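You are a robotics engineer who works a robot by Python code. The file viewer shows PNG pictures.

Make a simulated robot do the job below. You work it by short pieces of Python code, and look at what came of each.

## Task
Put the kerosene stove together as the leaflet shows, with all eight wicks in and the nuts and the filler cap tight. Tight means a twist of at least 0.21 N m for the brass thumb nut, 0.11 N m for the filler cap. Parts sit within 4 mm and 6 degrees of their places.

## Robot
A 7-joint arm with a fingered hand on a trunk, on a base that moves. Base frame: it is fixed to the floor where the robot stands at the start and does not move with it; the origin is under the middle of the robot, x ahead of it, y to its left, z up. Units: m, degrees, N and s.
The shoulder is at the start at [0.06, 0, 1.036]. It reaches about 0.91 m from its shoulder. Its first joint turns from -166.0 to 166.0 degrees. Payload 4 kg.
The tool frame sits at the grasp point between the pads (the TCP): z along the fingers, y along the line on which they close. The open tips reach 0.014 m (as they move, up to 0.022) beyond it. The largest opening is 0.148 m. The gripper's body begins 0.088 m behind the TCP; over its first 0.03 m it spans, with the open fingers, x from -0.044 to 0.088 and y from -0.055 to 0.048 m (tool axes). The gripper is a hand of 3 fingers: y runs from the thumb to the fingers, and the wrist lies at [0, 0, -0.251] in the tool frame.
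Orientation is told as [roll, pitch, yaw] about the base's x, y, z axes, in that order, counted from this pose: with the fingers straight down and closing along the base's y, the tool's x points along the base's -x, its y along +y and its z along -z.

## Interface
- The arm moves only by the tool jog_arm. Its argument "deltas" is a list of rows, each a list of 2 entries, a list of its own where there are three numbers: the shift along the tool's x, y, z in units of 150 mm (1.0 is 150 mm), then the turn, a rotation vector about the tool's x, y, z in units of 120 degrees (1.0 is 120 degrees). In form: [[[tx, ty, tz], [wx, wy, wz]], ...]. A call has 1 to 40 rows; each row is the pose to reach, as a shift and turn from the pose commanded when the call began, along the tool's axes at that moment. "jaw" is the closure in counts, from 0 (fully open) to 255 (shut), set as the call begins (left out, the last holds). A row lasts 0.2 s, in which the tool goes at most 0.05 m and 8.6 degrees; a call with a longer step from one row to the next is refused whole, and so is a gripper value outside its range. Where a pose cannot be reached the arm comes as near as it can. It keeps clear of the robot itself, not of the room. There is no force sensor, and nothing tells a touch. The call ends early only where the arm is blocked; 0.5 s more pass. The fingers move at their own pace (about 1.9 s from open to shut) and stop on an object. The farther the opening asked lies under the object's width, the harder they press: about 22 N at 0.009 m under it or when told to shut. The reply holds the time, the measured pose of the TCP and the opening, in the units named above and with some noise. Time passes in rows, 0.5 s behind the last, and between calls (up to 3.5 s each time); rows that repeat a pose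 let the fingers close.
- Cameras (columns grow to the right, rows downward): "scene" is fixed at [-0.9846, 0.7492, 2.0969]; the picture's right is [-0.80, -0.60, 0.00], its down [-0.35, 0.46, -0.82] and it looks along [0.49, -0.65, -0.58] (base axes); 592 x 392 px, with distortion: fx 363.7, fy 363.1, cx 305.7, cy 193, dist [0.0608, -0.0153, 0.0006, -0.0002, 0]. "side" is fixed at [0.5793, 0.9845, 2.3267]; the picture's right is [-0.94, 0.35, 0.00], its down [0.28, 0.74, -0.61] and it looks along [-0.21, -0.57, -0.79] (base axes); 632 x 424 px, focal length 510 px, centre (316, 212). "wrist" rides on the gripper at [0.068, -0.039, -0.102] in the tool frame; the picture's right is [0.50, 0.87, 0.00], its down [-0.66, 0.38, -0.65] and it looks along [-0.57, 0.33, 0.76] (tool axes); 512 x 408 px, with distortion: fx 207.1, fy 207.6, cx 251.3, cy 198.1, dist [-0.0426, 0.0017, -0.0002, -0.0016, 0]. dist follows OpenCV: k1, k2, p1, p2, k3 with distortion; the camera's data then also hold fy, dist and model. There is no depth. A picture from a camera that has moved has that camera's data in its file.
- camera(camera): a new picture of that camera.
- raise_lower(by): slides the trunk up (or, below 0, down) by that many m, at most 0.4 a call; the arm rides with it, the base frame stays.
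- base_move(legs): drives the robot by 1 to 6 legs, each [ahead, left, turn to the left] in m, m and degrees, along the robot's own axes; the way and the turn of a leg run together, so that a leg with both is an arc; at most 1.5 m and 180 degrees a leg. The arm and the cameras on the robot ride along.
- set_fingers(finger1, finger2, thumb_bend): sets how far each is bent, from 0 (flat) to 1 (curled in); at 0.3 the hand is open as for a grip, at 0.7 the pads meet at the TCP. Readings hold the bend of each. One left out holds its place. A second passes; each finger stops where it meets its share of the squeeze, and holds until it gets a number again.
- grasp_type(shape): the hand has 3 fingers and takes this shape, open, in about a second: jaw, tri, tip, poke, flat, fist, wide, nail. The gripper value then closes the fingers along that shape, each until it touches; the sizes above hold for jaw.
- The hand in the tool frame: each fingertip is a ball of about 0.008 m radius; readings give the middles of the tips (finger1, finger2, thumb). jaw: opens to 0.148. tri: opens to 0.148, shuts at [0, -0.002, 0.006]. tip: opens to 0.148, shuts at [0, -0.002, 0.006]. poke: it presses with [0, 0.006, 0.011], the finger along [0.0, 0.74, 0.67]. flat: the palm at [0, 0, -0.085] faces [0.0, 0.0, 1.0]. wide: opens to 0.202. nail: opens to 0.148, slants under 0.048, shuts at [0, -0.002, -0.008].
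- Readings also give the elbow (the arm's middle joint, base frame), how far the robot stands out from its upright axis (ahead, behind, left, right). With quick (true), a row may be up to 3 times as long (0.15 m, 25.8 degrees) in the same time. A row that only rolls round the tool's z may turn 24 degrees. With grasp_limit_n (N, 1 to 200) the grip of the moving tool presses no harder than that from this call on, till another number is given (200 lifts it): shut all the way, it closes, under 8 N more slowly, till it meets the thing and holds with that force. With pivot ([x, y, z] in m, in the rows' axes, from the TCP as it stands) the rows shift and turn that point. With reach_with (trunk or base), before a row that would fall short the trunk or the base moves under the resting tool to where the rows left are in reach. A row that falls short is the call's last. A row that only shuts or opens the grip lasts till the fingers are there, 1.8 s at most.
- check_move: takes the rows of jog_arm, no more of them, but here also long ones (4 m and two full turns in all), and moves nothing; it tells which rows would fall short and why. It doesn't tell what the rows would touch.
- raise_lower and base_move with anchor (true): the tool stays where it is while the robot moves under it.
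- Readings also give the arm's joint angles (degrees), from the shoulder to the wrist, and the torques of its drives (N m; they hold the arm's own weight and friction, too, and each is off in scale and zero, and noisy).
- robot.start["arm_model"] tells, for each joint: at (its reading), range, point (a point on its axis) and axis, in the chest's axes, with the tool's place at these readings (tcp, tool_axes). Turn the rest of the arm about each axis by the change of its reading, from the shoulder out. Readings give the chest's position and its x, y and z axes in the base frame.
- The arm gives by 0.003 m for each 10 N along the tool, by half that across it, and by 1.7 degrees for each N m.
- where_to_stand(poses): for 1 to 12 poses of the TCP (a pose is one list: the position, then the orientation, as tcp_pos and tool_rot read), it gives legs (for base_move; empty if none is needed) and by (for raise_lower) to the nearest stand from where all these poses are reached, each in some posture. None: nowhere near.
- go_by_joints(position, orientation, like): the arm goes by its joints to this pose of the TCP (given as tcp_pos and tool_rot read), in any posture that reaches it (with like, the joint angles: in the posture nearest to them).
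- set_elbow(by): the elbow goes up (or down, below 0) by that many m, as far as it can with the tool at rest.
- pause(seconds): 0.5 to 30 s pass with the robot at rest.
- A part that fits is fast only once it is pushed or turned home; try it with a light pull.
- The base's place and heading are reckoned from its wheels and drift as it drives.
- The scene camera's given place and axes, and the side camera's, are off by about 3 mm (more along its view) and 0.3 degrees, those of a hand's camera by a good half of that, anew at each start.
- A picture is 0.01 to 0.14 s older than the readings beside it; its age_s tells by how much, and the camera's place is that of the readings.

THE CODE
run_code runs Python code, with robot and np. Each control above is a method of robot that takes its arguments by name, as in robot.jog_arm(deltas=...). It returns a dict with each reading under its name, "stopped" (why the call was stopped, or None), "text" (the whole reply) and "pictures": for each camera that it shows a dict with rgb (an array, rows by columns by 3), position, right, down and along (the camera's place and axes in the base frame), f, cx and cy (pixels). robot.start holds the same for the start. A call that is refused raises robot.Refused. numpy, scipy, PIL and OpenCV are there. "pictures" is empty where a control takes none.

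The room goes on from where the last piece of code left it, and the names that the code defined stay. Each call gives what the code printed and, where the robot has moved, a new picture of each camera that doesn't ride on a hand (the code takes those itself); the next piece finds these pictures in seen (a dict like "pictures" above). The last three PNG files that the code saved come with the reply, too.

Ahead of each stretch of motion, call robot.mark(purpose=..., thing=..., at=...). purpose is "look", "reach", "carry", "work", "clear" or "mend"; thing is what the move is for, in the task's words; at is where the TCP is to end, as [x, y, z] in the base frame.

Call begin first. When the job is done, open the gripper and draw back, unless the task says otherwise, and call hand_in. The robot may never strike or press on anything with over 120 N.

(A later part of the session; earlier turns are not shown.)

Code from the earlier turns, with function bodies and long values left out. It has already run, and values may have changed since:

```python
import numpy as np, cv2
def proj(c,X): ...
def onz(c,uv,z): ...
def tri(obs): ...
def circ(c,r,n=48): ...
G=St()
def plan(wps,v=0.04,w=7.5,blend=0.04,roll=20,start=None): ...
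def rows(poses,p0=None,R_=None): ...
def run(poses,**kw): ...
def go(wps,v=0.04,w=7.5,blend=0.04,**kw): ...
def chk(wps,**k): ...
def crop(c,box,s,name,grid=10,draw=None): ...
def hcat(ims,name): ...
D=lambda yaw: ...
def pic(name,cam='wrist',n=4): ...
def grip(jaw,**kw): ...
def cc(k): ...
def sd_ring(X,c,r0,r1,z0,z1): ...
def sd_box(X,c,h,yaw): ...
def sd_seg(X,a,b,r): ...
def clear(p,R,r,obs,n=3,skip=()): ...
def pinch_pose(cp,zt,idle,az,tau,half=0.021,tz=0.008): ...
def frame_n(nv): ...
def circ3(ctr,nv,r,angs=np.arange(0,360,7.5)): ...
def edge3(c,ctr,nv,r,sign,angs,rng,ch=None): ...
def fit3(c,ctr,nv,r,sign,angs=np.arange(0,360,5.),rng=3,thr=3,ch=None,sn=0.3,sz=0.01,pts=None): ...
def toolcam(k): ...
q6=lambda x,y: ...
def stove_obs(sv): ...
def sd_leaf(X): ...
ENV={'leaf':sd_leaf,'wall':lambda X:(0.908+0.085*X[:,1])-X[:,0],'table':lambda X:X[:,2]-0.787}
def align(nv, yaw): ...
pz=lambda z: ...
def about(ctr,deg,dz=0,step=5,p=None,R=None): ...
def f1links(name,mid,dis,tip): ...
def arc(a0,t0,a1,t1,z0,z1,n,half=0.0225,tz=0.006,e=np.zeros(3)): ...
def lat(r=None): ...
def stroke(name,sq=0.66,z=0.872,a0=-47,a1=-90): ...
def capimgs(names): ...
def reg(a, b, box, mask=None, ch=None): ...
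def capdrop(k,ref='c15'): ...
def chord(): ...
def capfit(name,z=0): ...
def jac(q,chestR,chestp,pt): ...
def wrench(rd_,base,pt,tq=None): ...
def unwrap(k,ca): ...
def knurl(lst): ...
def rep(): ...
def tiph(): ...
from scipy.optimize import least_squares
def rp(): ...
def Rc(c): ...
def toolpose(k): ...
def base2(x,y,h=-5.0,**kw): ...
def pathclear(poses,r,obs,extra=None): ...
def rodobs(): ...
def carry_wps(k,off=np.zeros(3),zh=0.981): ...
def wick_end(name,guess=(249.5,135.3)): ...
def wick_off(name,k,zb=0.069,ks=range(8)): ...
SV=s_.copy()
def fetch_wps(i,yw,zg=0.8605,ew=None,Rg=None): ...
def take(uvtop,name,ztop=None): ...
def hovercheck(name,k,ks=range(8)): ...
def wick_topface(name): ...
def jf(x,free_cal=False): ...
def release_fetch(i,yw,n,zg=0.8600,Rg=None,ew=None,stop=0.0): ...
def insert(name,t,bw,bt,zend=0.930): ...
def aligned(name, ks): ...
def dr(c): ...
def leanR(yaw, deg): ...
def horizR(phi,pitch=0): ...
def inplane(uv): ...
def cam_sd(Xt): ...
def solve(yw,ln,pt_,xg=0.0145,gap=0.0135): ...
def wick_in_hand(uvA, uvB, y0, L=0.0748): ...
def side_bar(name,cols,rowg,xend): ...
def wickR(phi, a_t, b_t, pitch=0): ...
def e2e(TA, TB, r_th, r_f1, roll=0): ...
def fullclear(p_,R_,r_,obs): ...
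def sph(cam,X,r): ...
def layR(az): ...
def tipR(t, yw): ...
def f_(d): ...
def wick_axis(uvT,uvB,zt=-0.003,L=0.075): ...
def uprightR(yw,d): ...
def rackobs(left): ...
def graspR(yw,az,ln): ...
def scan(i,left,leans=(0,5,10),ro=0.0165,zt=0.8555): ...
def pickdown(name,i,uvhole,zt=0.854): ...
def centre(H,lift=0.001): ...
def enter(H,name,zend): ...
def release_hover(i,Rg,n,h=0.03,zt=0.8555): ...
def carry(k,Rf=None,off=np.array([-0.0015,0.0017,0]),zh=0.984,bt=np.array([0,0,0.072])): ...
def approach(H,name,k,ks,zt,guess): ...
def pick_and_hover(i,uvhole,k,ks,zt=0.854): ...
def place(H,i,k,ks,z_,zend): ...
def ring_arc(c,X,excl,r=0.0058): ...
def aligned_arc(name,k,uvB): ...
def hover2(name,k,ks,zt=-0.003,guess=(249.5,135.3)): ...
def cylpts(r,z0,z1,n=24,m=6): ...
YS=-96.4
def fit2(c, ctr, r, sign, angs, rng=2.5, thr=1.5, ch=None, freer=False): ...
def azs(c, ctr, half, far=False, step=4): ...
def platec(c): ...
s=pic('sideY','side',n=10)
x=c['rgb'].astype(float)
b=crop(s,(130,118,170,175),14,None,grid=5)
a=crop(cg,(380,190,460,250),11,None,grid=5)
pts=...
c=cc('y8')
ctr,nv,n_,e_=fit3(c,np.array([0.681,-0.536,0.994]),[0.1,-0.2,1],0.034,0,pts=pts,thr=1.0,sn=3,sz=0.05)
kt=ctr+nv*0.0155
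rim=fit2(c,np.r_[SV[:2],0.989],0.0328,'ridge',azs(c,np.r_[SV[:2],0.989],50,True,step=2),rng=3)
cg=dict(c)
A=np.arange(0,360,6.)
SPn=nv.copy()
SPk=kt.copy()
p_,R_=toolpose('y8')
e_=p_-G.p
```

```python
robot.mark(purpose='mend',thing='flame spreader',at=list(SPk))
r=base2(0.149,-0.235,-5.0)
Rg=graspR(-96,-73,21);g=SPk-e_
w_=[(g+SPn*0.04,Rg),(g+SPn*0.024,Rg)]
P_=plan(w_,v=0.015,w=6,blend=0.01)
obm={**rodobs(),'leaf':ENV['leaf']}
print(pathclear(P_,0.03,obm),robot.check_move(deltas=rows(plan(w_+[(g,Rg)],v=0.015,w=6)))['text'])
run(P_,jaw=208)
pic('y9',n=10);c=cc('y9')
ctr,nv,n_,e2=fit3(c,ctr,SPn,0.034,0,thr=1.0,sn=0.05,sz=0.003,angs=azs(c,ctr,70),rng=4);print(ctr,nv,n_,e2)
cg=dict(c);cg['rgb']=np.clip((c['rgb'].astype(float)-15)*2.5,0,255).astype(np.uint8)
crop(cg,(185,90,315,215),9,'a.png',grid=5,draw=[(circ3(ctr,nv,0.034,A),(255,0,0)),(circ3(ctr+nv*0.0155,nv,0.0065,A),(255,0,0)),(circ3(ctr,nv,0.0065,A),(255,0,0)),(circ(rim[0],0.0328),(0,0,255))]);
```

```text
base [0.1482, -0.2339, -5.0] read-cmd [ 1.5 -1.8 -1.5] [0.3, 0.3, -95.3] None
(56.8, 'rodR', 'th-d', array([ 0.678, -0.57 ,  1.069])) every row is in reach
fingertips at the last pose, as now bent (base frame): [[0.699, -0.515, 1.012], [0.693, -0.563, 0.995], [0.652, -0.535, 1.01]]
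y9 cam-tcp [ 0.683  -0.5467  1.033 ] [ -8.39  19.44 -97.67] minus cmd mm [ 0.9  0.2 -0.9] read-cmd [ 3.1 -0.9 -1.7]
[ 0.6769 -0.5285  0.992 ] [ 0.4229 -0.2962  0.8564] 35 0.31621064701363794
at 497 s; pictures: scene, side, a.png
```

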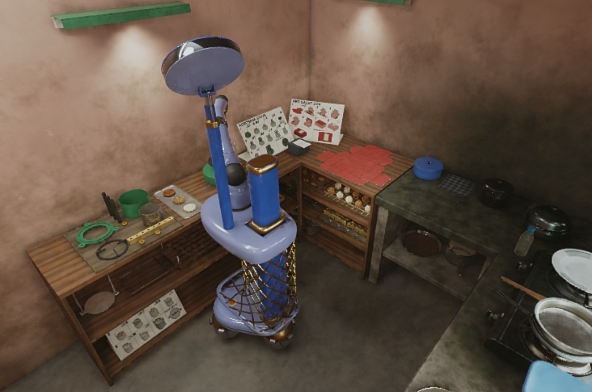

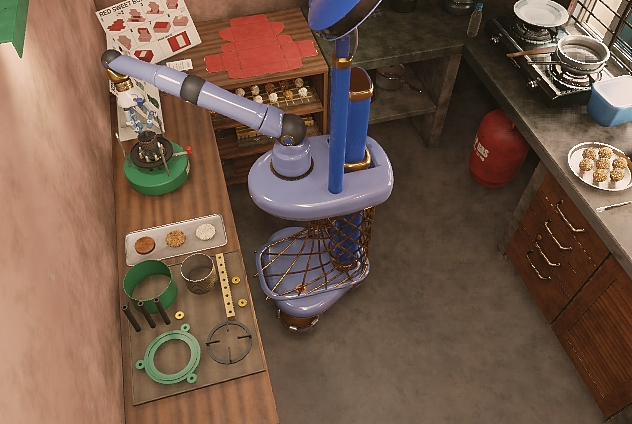

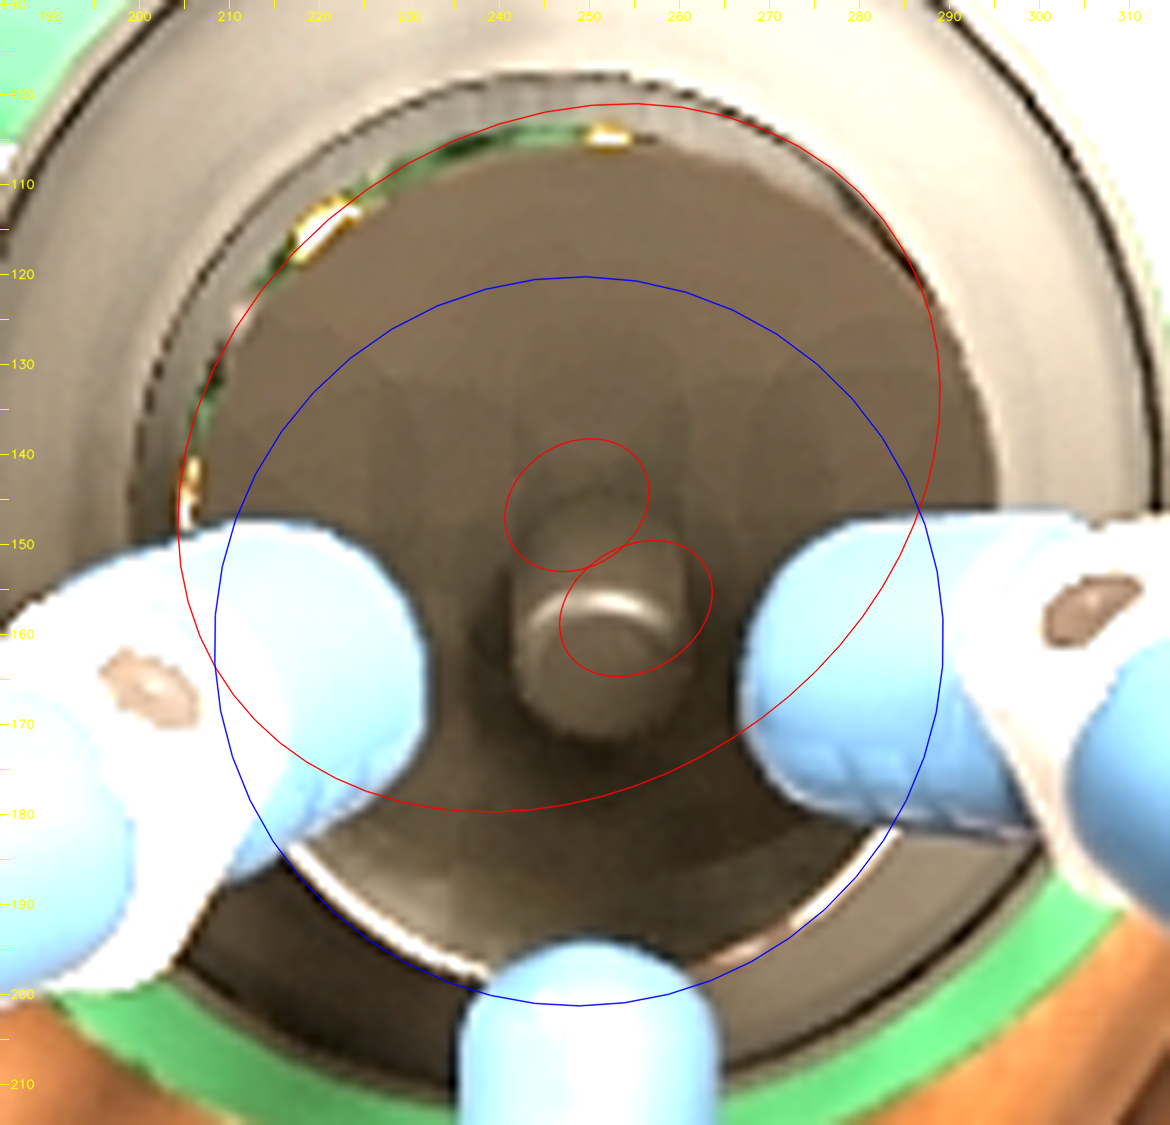

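```python
rp=np.array([(218,184),(226,191),(236,197),(266,195.5),(275,190),(283,183)],float)
X=onz(c,rp,0.989)[:,:2];s_=least_squares(lambda y:np.linalg.norm(X-y,axis=1)-0.0328,SV[:2]);print(s_.x,s_.fun.round(4),rim[0])
print(fit2(c,np.r_[s_.x,0.9115],0.0813,0,np.arange(0,360,3.),rng=3,ch=[1,-1,0],thr=2)[:4])
sh=np.r_[s_.x-rim[0][:2],0];c8=dict(cc('y8'));c8['position']=np.array(c8['position'])+sh
K_,res=tri([(c8,(243.3,156.2)),(c,(251.3,163.3))]);print(K_,res,SPk+sh,proj(c,(SPk+sh)[None]))
ctr=SPk+sh-SPn*0.0155
crop(cg,(185,90,315,215),9,'a.png',grid=5,draw=[(circ3(ctr,SPn,0.034,A),(255,0,0)),(circ3(ctr+SPn*0.0155,SPn,0.0065,A),(255,0,0)),(circ3(ctr,SPn,0.0065,A),(255,0,0)),(circ(np.r_[s_.x,0.989],0.0328),(0,0,255))]);
p_,R_=toolpose('y9');print(R_.T@(SPk+sh-p_))
```

```text
[ 0.6831 -0.5391] [ 0.0002 -0.0002  0.0003 -0.0002 -0.0003  0.0005] [ 0.6829 -0.5413  0.989 ]
(array([ 0.6836, -0.5397,  0.9115]), np.float64(0.08130005627224422), 96, np.float64(0.15))
[ 0.682  -0.5375  1.01  ] [array([-0.1, -0. ]), array([0.1, 0. ])] [ 0.6818 -0.5373  1.0102] [[251.2602 162.9437]]
[ 0.0015 -0.0001  0.0245]
at 497 s; pictures: a.png
```

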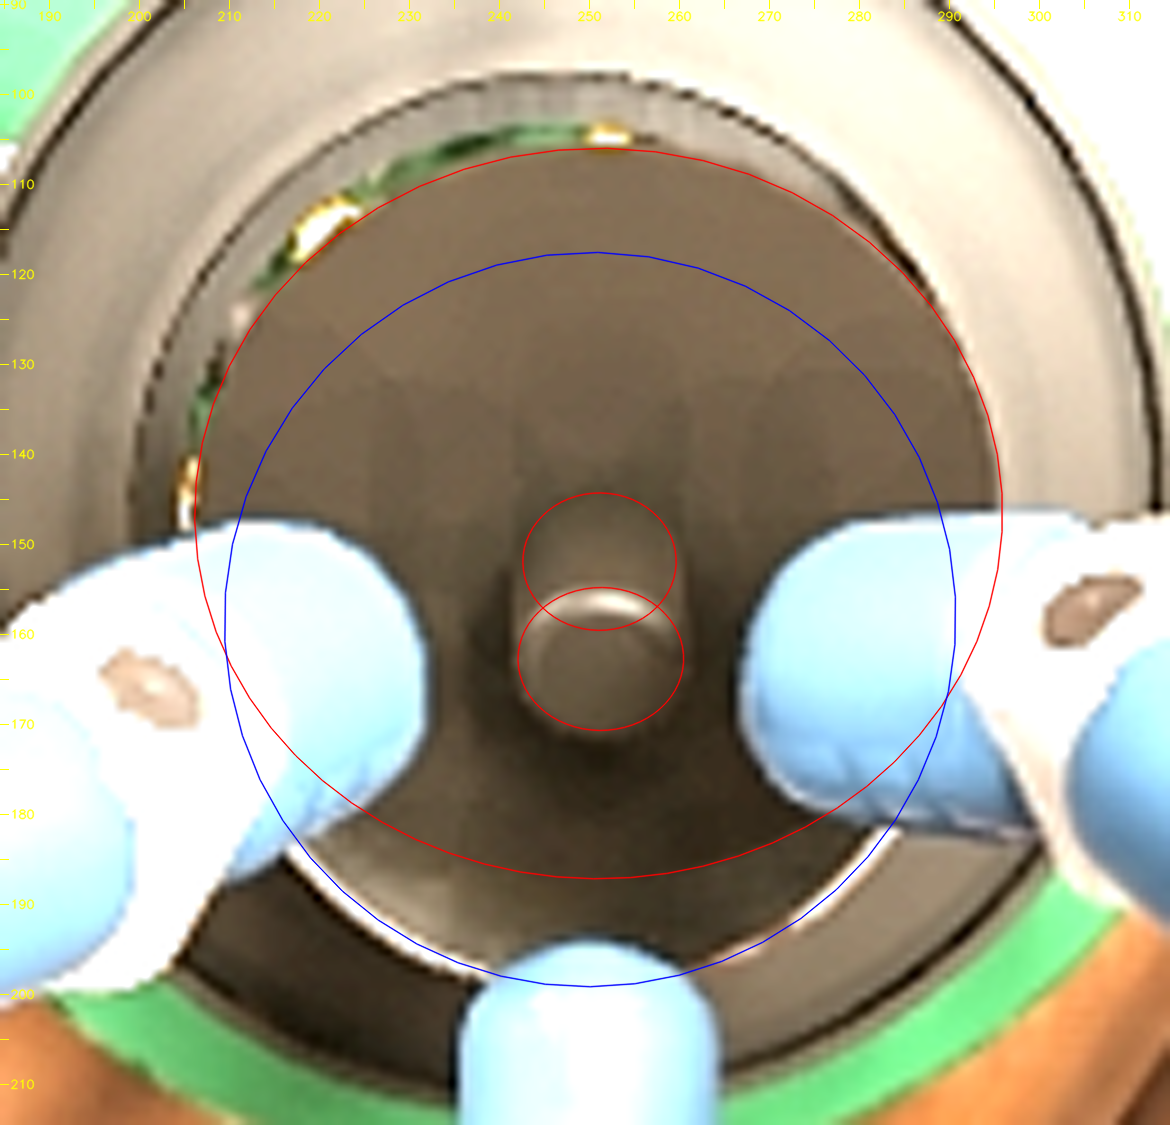

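```python
SV[:2]=[0.6834,-0.5394]
d=R_@np.array([0.0015,-0.0001,0.0245-0.0015]);q=G.p+d
go([(q+SPn*0.012,G.R),(q,G.R)],v=[0.006,0.005],blend=0.004)
pic('y10',n=6);ct=toolcam('y10');print(toolpose('y10')[0])
def br(c,k=2.5,o=15): 
    c=dict(c);c['rgb']=np.clip((c['rgb'].astype(float)-o)*k,0,255).astype(np.uint8);return c
crop(br(ct),(185,100,315,225),8,'a.png',grid=5,draw=[(circ([0,0,0.0015],0.0065),(255,0,0)),(circ([0,0,0.017],0.034),(255,0,0))]);
```

```text
y10 cam-tcp [ 0.6826 -0.5377  1.0113] [ -8.42  19.48 -97.63] minus cmd mm [ 2.7 -0.2 -1.6] read-cmd [ 2.9 -0.5 -2.2]
[ 0.6827 -0.5378  1.011 ]
at 499 s; pictures: scene, side, a.png
```

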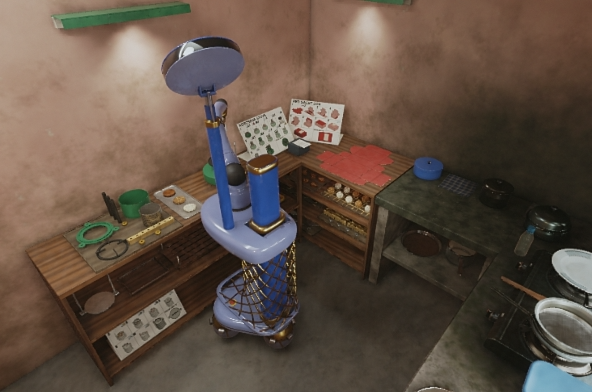

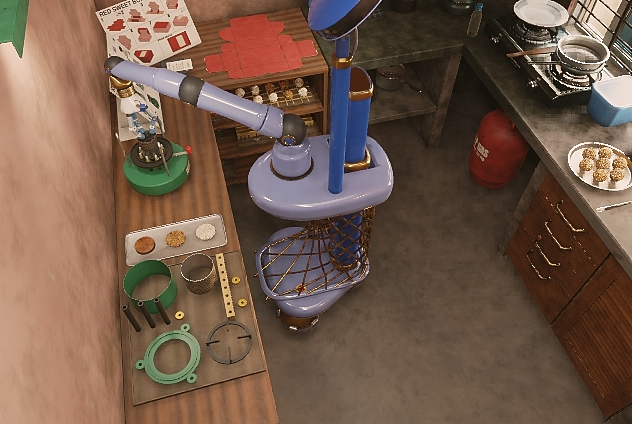

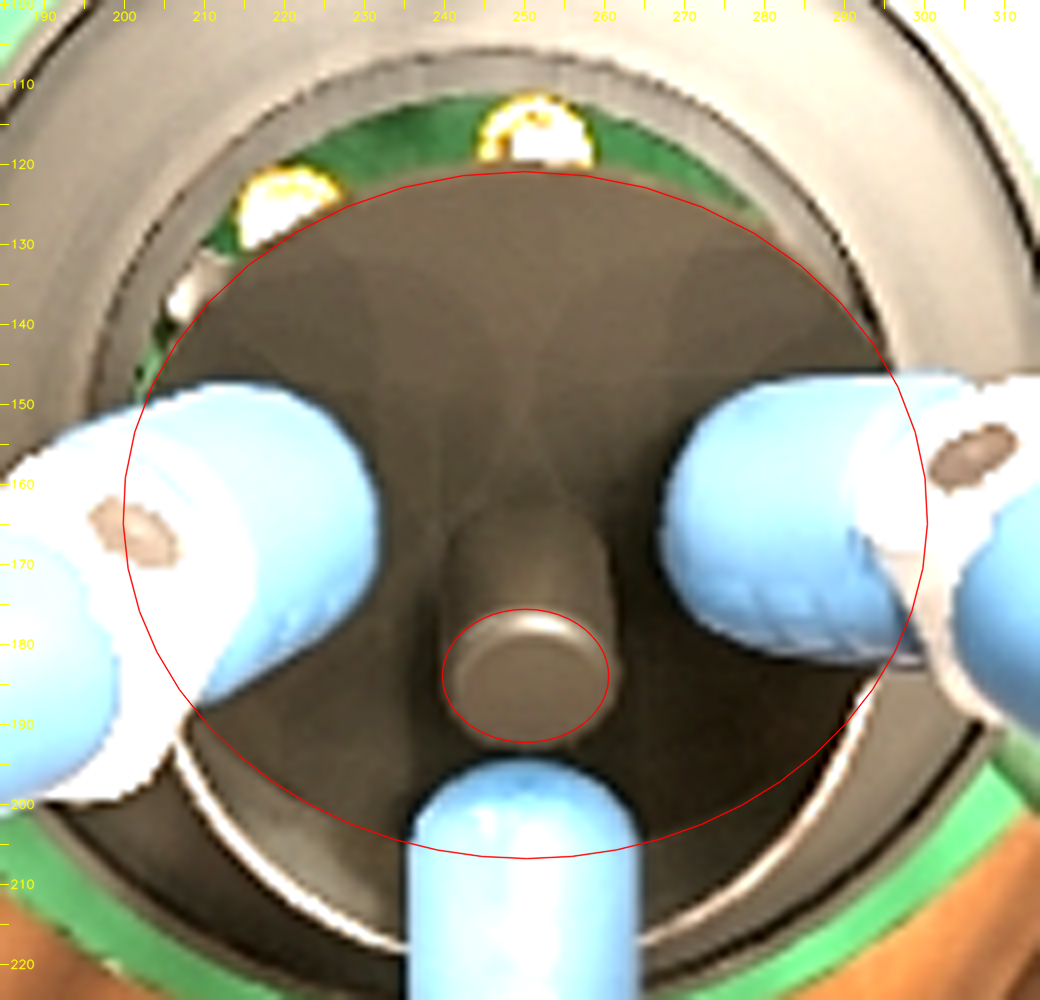

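```python
grip(255,grasp_limit_n=10)
pic('y11',n=6);a=crop(br(toolcam('y11')),(185,100,315,225),6,None,grid=5,draw=[(circ([0,0,0.0015],0.0065),(255,0,0)),(circ([0,0,0.017],0.034),(255,0,0))])
if G.last['width']>0.009:
    e_=toolpose('y11')[0]-G.p
    go([(G.p+[0,0,0.009],G.R),(np.r_[SV[:2],1.026]-e_*[0.6,1,1],D(YS))],v=0.005,w=5,blend=0.004)
    pic('y12',n=10);b=crop(br(toolcam('y12')),(185,100,315,225),6,None,grid=5,draw=[(circ([0,0,0.0015],0.0065),(255,0,0)),(circ([0,0,0.017],0.034),(255,0,0))])
    hcat([a,b],'a.png')
```

```text
w 0.0106 [0.68, 0.68, 0.67] [[0.0113, 0.0066, 0.0055], [-0.0105, 0.0057, 0.006], [0.001, -0.0112, 0.0053]]
y11 cam-tcp [ 0.6829 -0.5378  1.0118] [ -8.39  19.42 -97.58] minus cmd mm [ 3.  -0.3 -1.2] read-cmd [ 3.2 -0.6 -1.8]
y12 cam-tcp [ 0.6835 -0.5401  1.0274] [  0.11   0.48 -96.57] minus cmd mm [ 1.9 -1.2 -0.1] read-cmd [ 1.7 -0.3 -0.1]
at 502 s; pictures: scene, side, a.png
```

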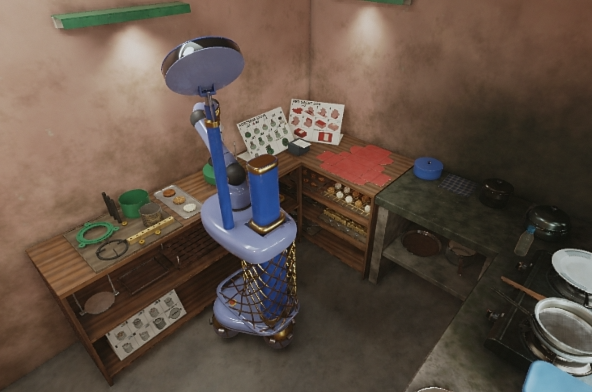

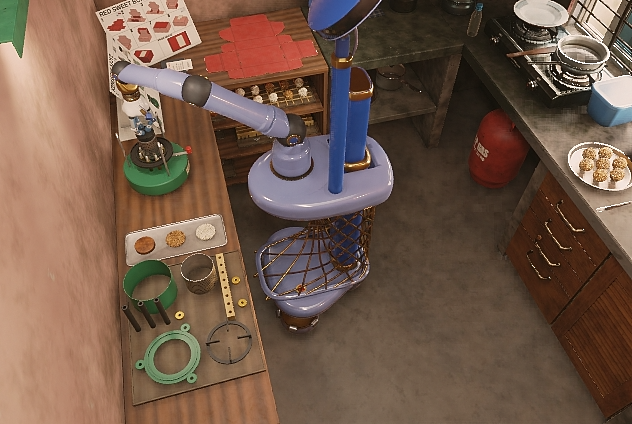

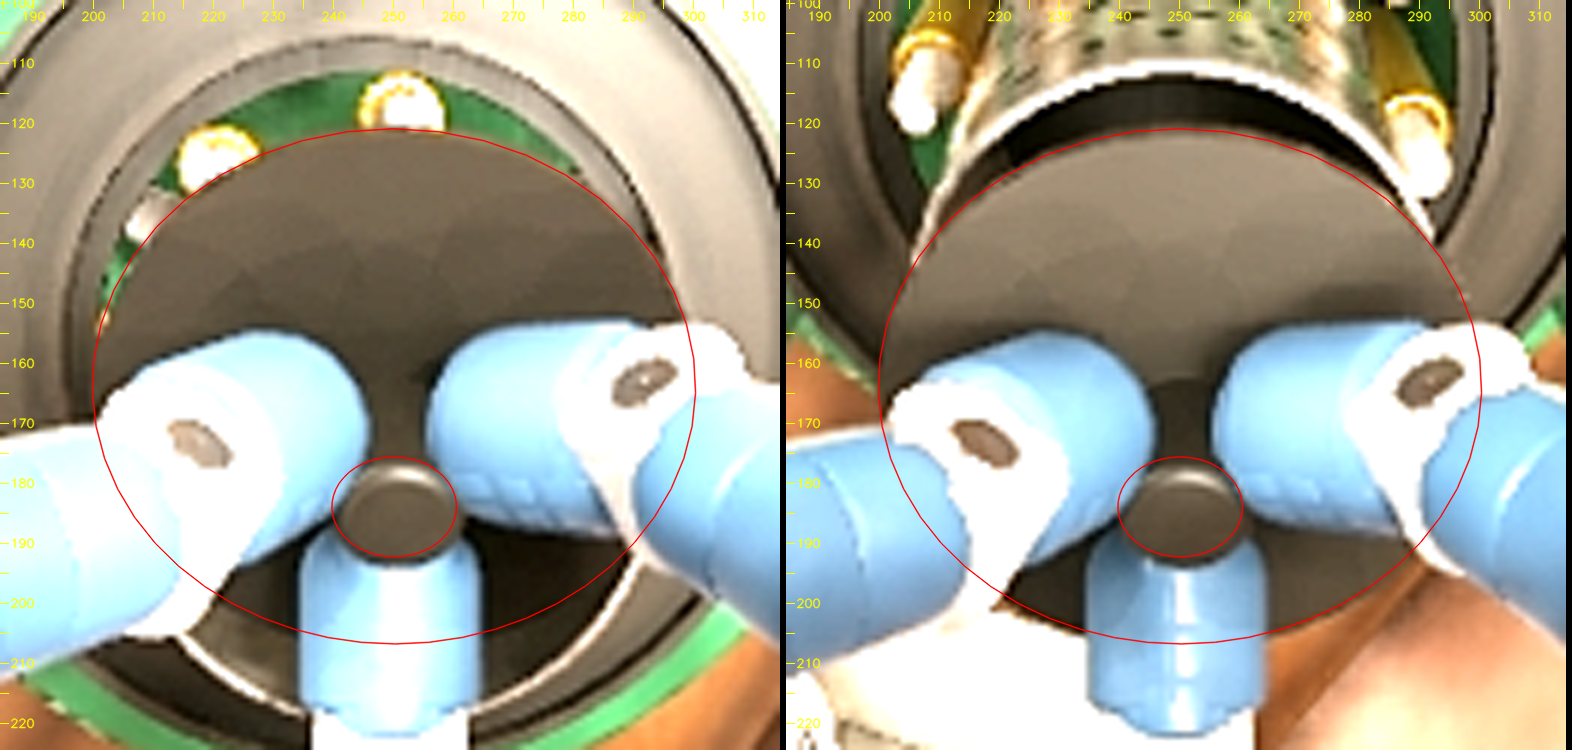

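```python
c=cc('y12');ct=toolcam('y12');p_,R_=toolpose('y12')
rim=fit2(c,np.r_[SV[:2],0.989],0.0328,'ridge',azs(c,np.r_[SV[:2],0.989],55,step=2),rng=3);pl=platec(c);print(rim[:4],pl[:4])
B=np.array([0,0,0.0168]);An=np.r_[azs(ct,B,45,step=2)];Af=np.array([a for a in azs(ct,B,50,True,step=2) if a not in azs(ct,B,22,True,step=2)])
for k in('y4','y12'):
    ct_=toolcam(k)
    print(k,fit2(ct_,B,0.034,0,np.r_[An,Af],rng=2,thr=1.5,freer=True)[:4])
    print(fit3(ct_,B,[0,0,-1],0.034,0,angs=np.r_[An,Af]*-1,rng=2,thr=1.5))
print(onz(ct,(250.7,185.2),0.001),p_,p_+R_@np.array([0,0,0.02]))
hcat([crop(br(toolcam(k),2.0,10),(190,105,310,215),8,None,grid=5) for k in('y7','y12')],'a.png')
```

```text
(array([ 0.6829, -0.5396,  0.989 ]), np.float64(0.03280000931725578), 55, np.float64(0.07)) (array([ 0.683 , -0.5391,  0.9115]), np.float64(0.08130005748180182), 73, np.float64(0.12))
y4 (array([-0.0008, -0.0003,  0.0168]), np.float64(0.034631200846798806), 73, np.float64(0.12))
(array([-0.0009, -0.0001,  0.0178]), array([ 0.0542, -0.0299, -0.9981]), 70, np.float64(0.0840068117814452))
y12 (array([0.0002, 0.0004, 0.0168]), np.float64(0.03449244281570165), 73, np.float64(0.19))
(array([ 0.0028, -0.0017,  0.0104]), array([-0.0254,  0.0618, -0.9978]), 69, np.float64(0.2054702053686068))
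[-0.0002  0.0004  0.001 ] [ 0.6833 -0.5396  1.0274] [ 0.6834 -0.5395  1.0074]
at 502 s; pictures: a.png
```

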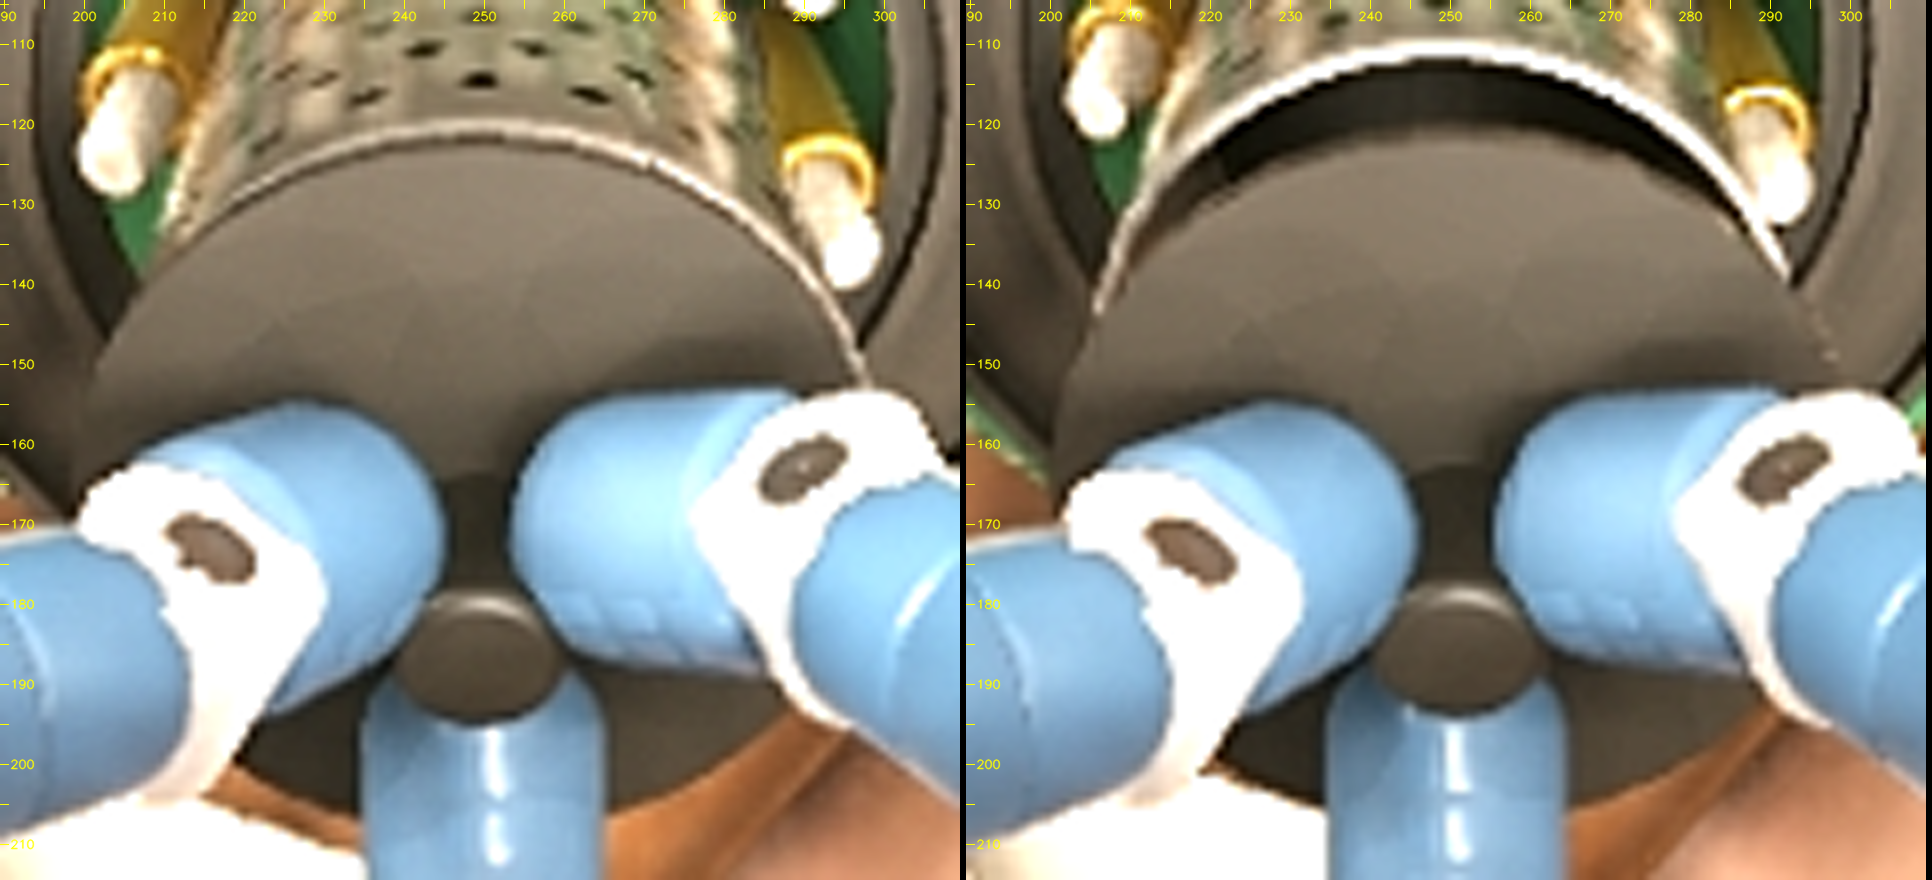

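```python
base_t=np.array(G.last['joint torques'])
go([(G.p+[-0.0004,0,-0.0172],G.R)],v=0.004)
pic('y13',n=10);c=cc('y13');p_,R_=toolpose('y13');print(p_,wrench(G.last,base_t,G.p).round(1),platec(c)[:4],p_+R_@np.array([0.0001,0.0004,0.02]))
print(fit2(c,np.r_[SV[:2],0.9115],0.0813,0,azs(c,np.r_[SV[:2],0.9115],110,step=3),rng=3,ch=[1,-1,0],thr=1,freer=True)[:4])
c7=cc('y7');print(fit2(c7,np.r_[SV[:2],0.9115],0.0813,0,azs(c7,np.r_[SV[:2],0.9115],110,step=3),rng=3,ch=[1,-1,0],thr=1,freer=True)[:4])
hcat([crop(br(toolcam(k),2.0,10),(190,85,310,215),8,None,grid=5) for k in('y7','y13')],'a.png')
```

```text
y13 cam-tcp [ 0.6836 -0.5403  1.011 ] [  0.13   0.44 -96.57] minus cmd mm [ 2.5 -1.3  0.7] read-cmd [ 1.5 -1.9  0.2]
[ 0.6831 -0.5405  1.0107] [ 0.4 -0.2 -0.9  0.  -0.   0. ] (array([ 0.6831, -0.5403,  0.9115]), np.float64(0.08130006079846185), 73, np.float64(0.12)) [ 0.6836 -0.5403  0.9907]
(array([ 0.6832, -0.5405,  0.9115]), np.float64(0.08148383300297339), 73, np.float64(0.08))
(array([ 0.6828, -0.5399,  0.9115]), np.float64(0.08160843973406602), 74, np.float64(0.1))
at 504 s; pictures: scene, side, a.png
```

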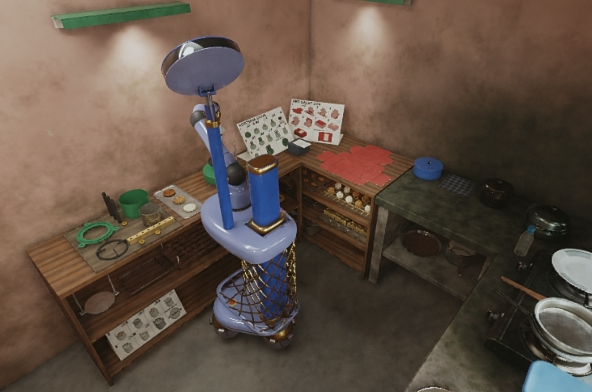

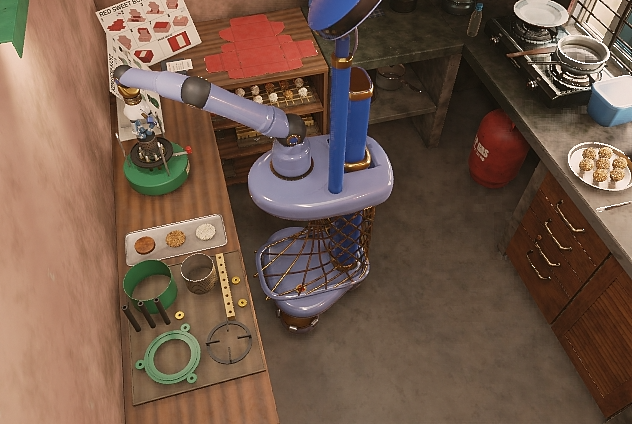

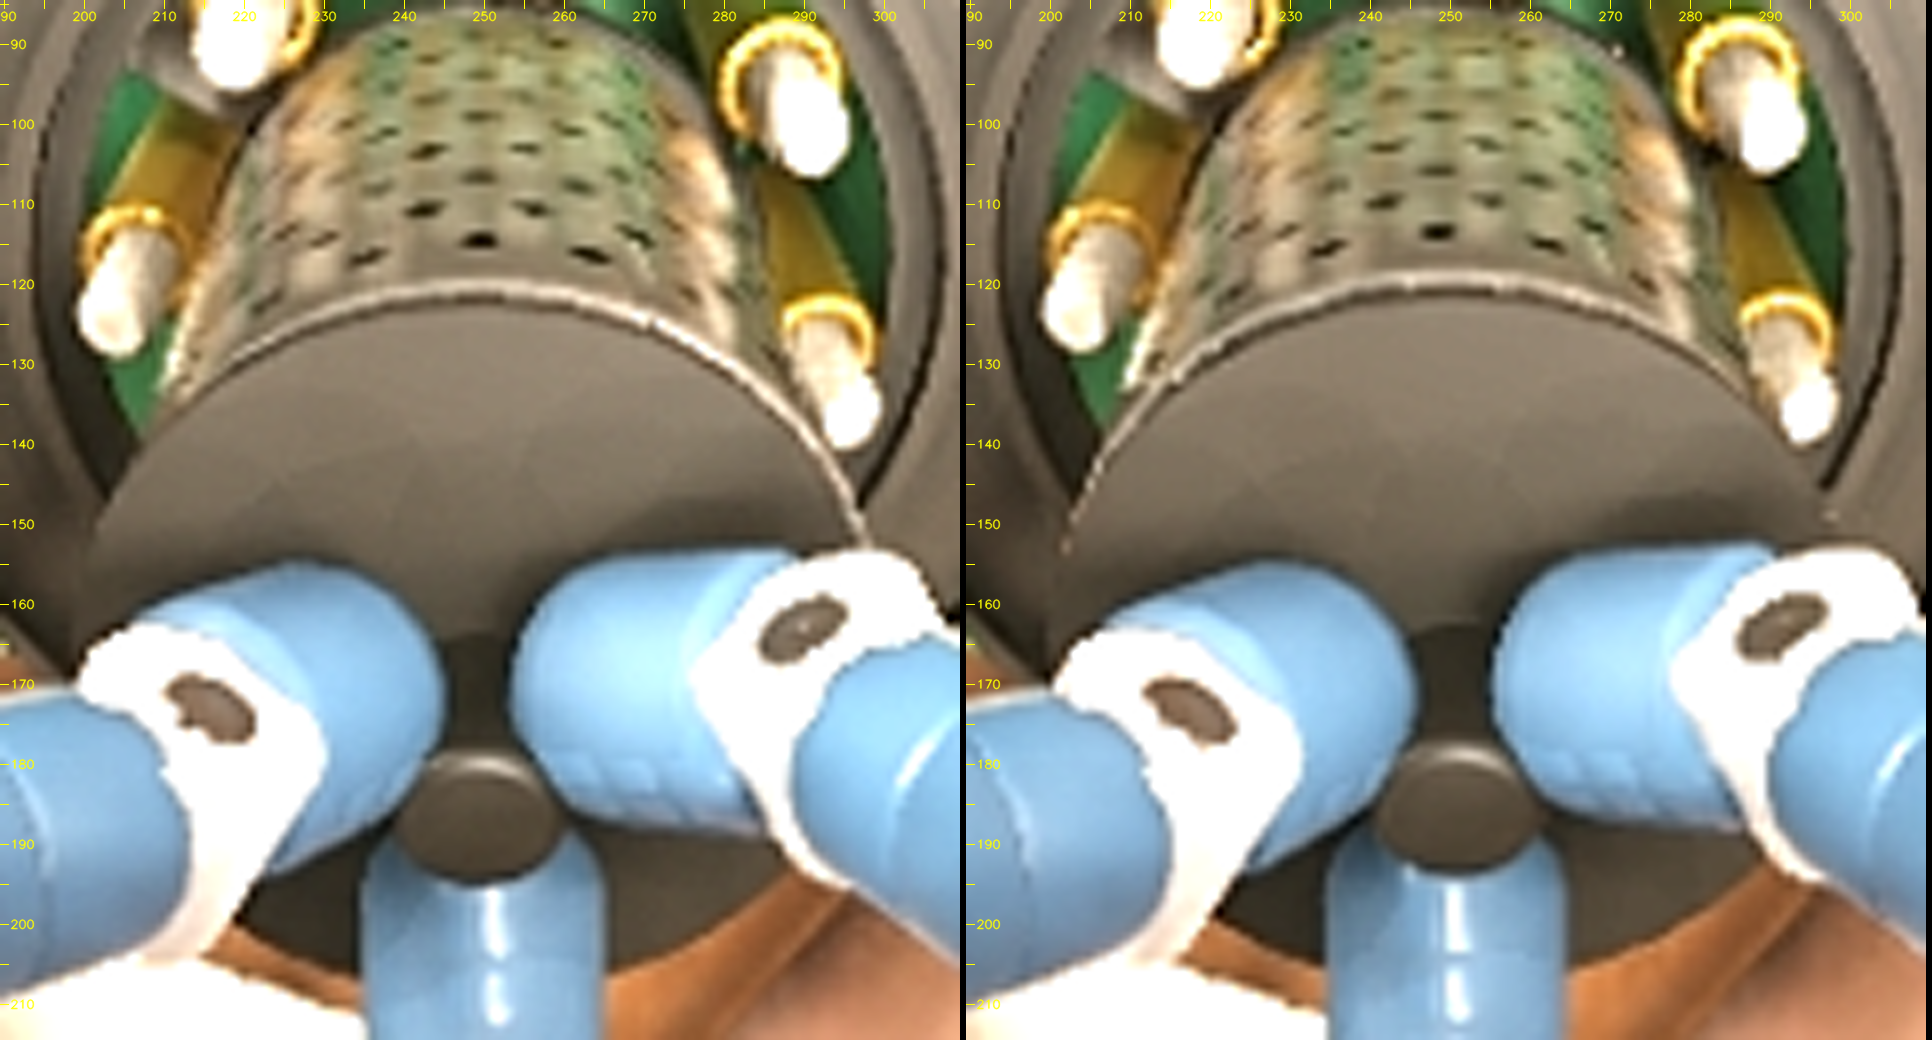

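```python
robot.mark(purpose='work',thing='flame spreader',at=[SV[0],SV[1],1.007])
P13=G.p.copy()
go([(G.p+[-0.0004,0,-0.009],G.R)],v=0.003)
pic('y14',n=10);c=cc('y14');p_,R_=toolpose('y14');print(p_,wrench(G.last,base_t,G.p).round(1),platec(c)[:4],G.last['fingertips'],G.last['width'])
print(fit2(c,np.r_[SV[:2],0.9115],0.0813,0,azs(c,np.r_[SV[:2],0.9115],110,step=3),rng=3,ch=[1,-1,0],thr=1,freer=True)[:4])
hcat([crop(br(toolcam(k),2.0,10),(190,85,310,215),8,None,grid=5) for k in('y7','y14')],'a.png')
```

```text
y14 cam-tcp [ 0.6824 -0.5391  1.0065] [  0.28   0.44 -96.65] minus cmd mm [ 1.6 -0.2  5.2] read-cmd [ 2.5 -0.6  5.4]
[ 0.6828 -0.5393  1.0066] [ -1.3   0.8 -10.9   0.   -0.    0. ] (array([ 0.6829, -0.5392,  0.9115]), np.float64(0.08129994580449507), 73, np.float64(0.11)) [[0.0111, 0.0062, 0.0051], [-0.0099, 0.0059, 0.0055], [0.0003, -0.0107, 0.0054]] 0.0122
(array([ 0.6828, -0.5391,  0.9115]), np.float64(0.08112878380934066), 73, np.float64(0.08))
at 505 s; pictures: scene, side, a.png
```

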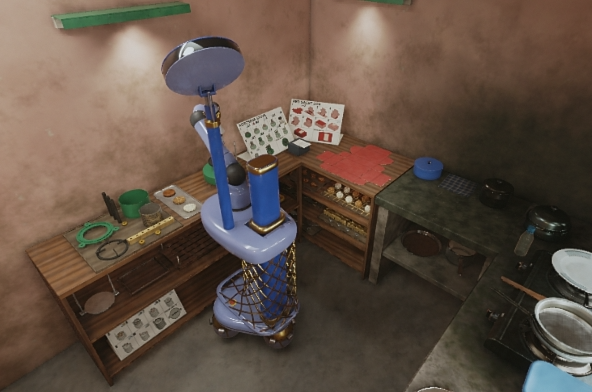

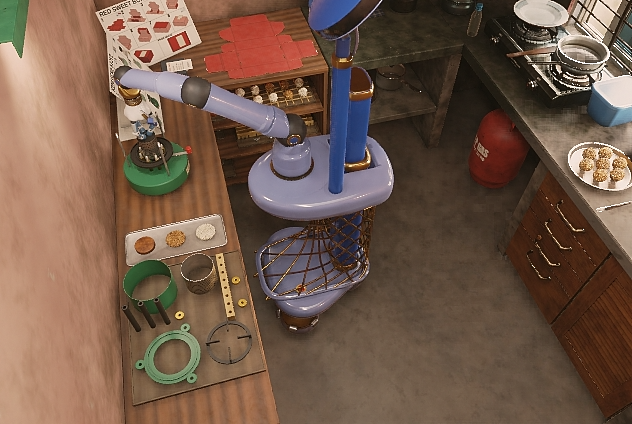

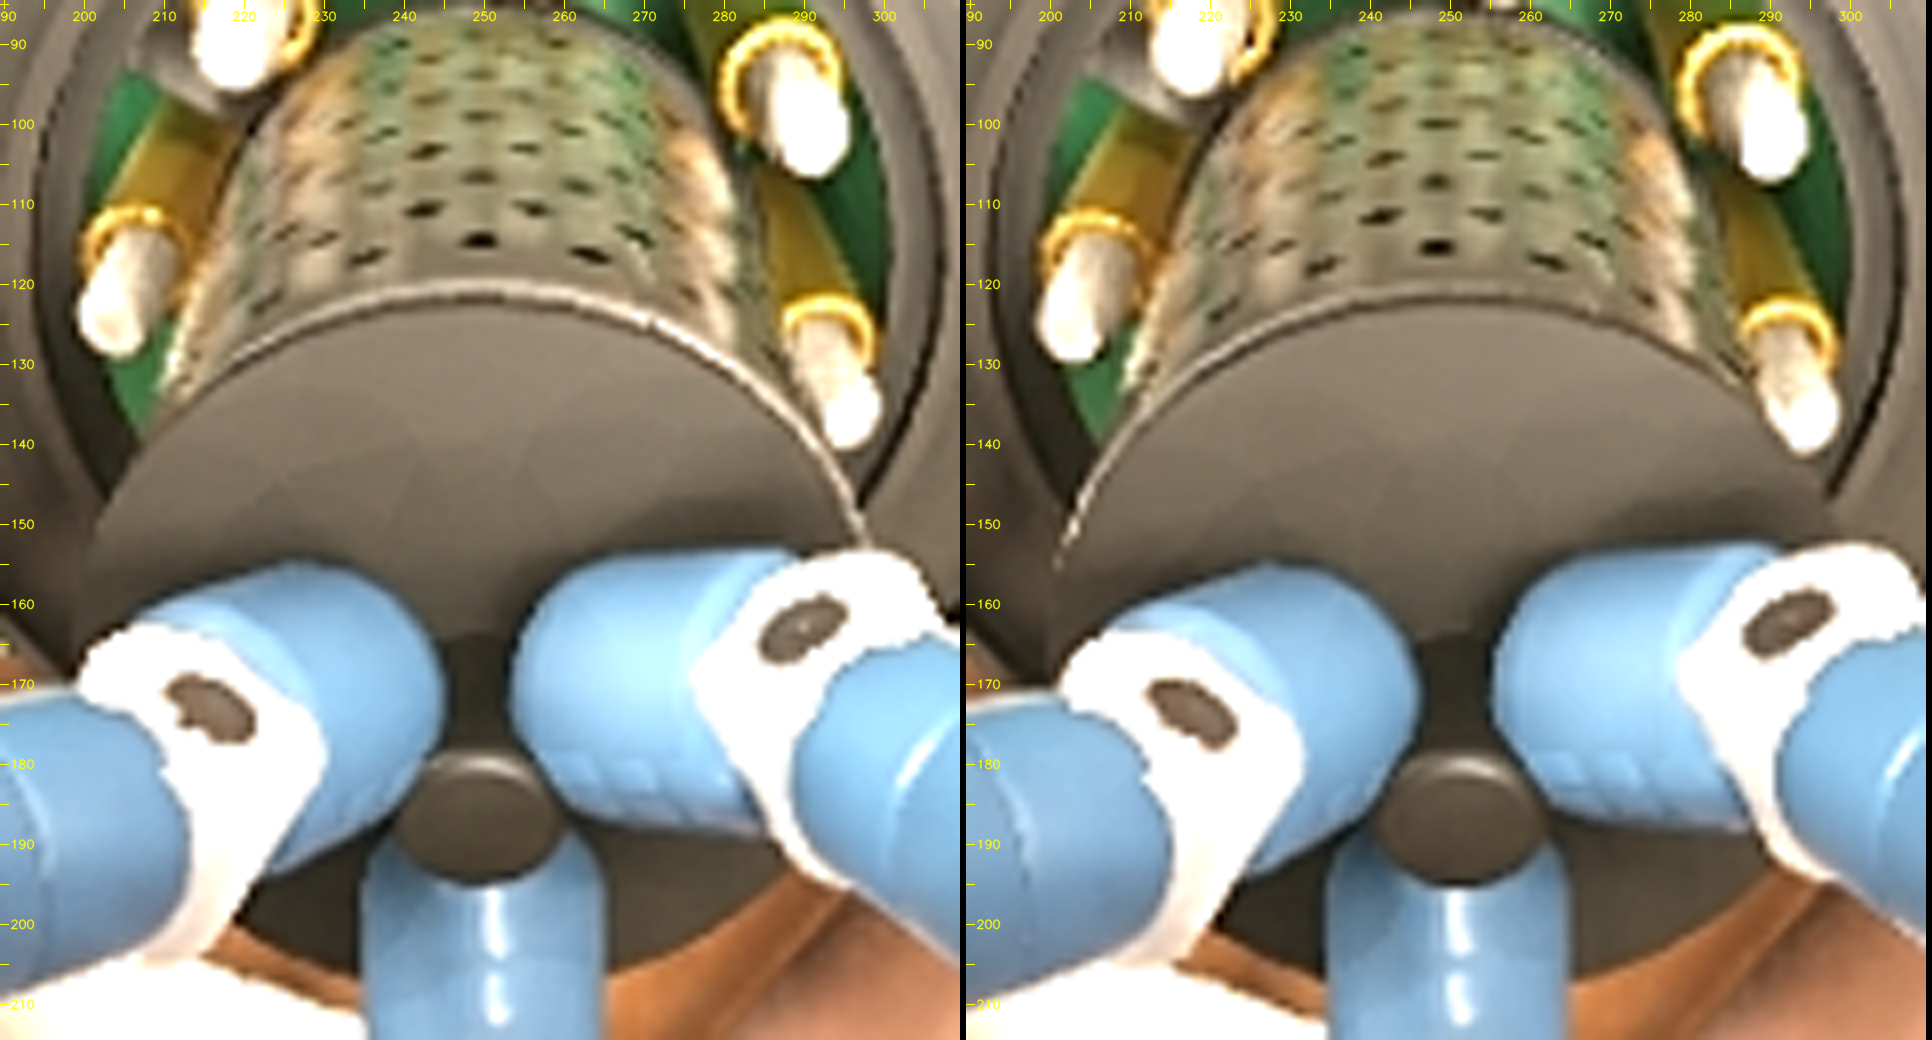

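```python
robot.mark(purpose='clear',thing='flame spreader',at=[0.68,-0.525,1.06])
go([(G.p+[0,0,0.0062],G.R)],v=0.004)
print(wrench(G.last,base_t,G.p).round(1),G.last['tcp_pos'])
pic('y15',n=4)
grip(220);pic('y16',n=8)
hcat([crop(br(toolcam(k),2.0,10),(190,85,310,215),8,None,grid=5) for k in('y15','y16')],'a.png')
```

```text
[-0.5 -0.4 -1.8  0.  -0.   0. ] [0.684, -0.5406, 1.0088]
y15 cam-tcp [ 0.6833 -0.5408  1.0073] [  0.09   0.36 -96.66] minus cmd mm [ 2.6 -1.8 -0.2] read-cmd [ 3.3 -1.7  1.3]
w 0.0186 [0.66, 0.66, 0.65] [[0.0139, 0.0079, 0.005], [-0.0132, 0.0073, 0.0046], [0.0004, -0.0154, 0.0054]]
y16 cam-tcp [ 0.6831 -0.5406  1.0068] [  0.04   0.38 -96.66] minus cmd mm [ 2.4 -1.7 -0.7] read-cmd [ 3.1 -1.  -0.3]
at 507 s; pictures: scene, side, a.png
```

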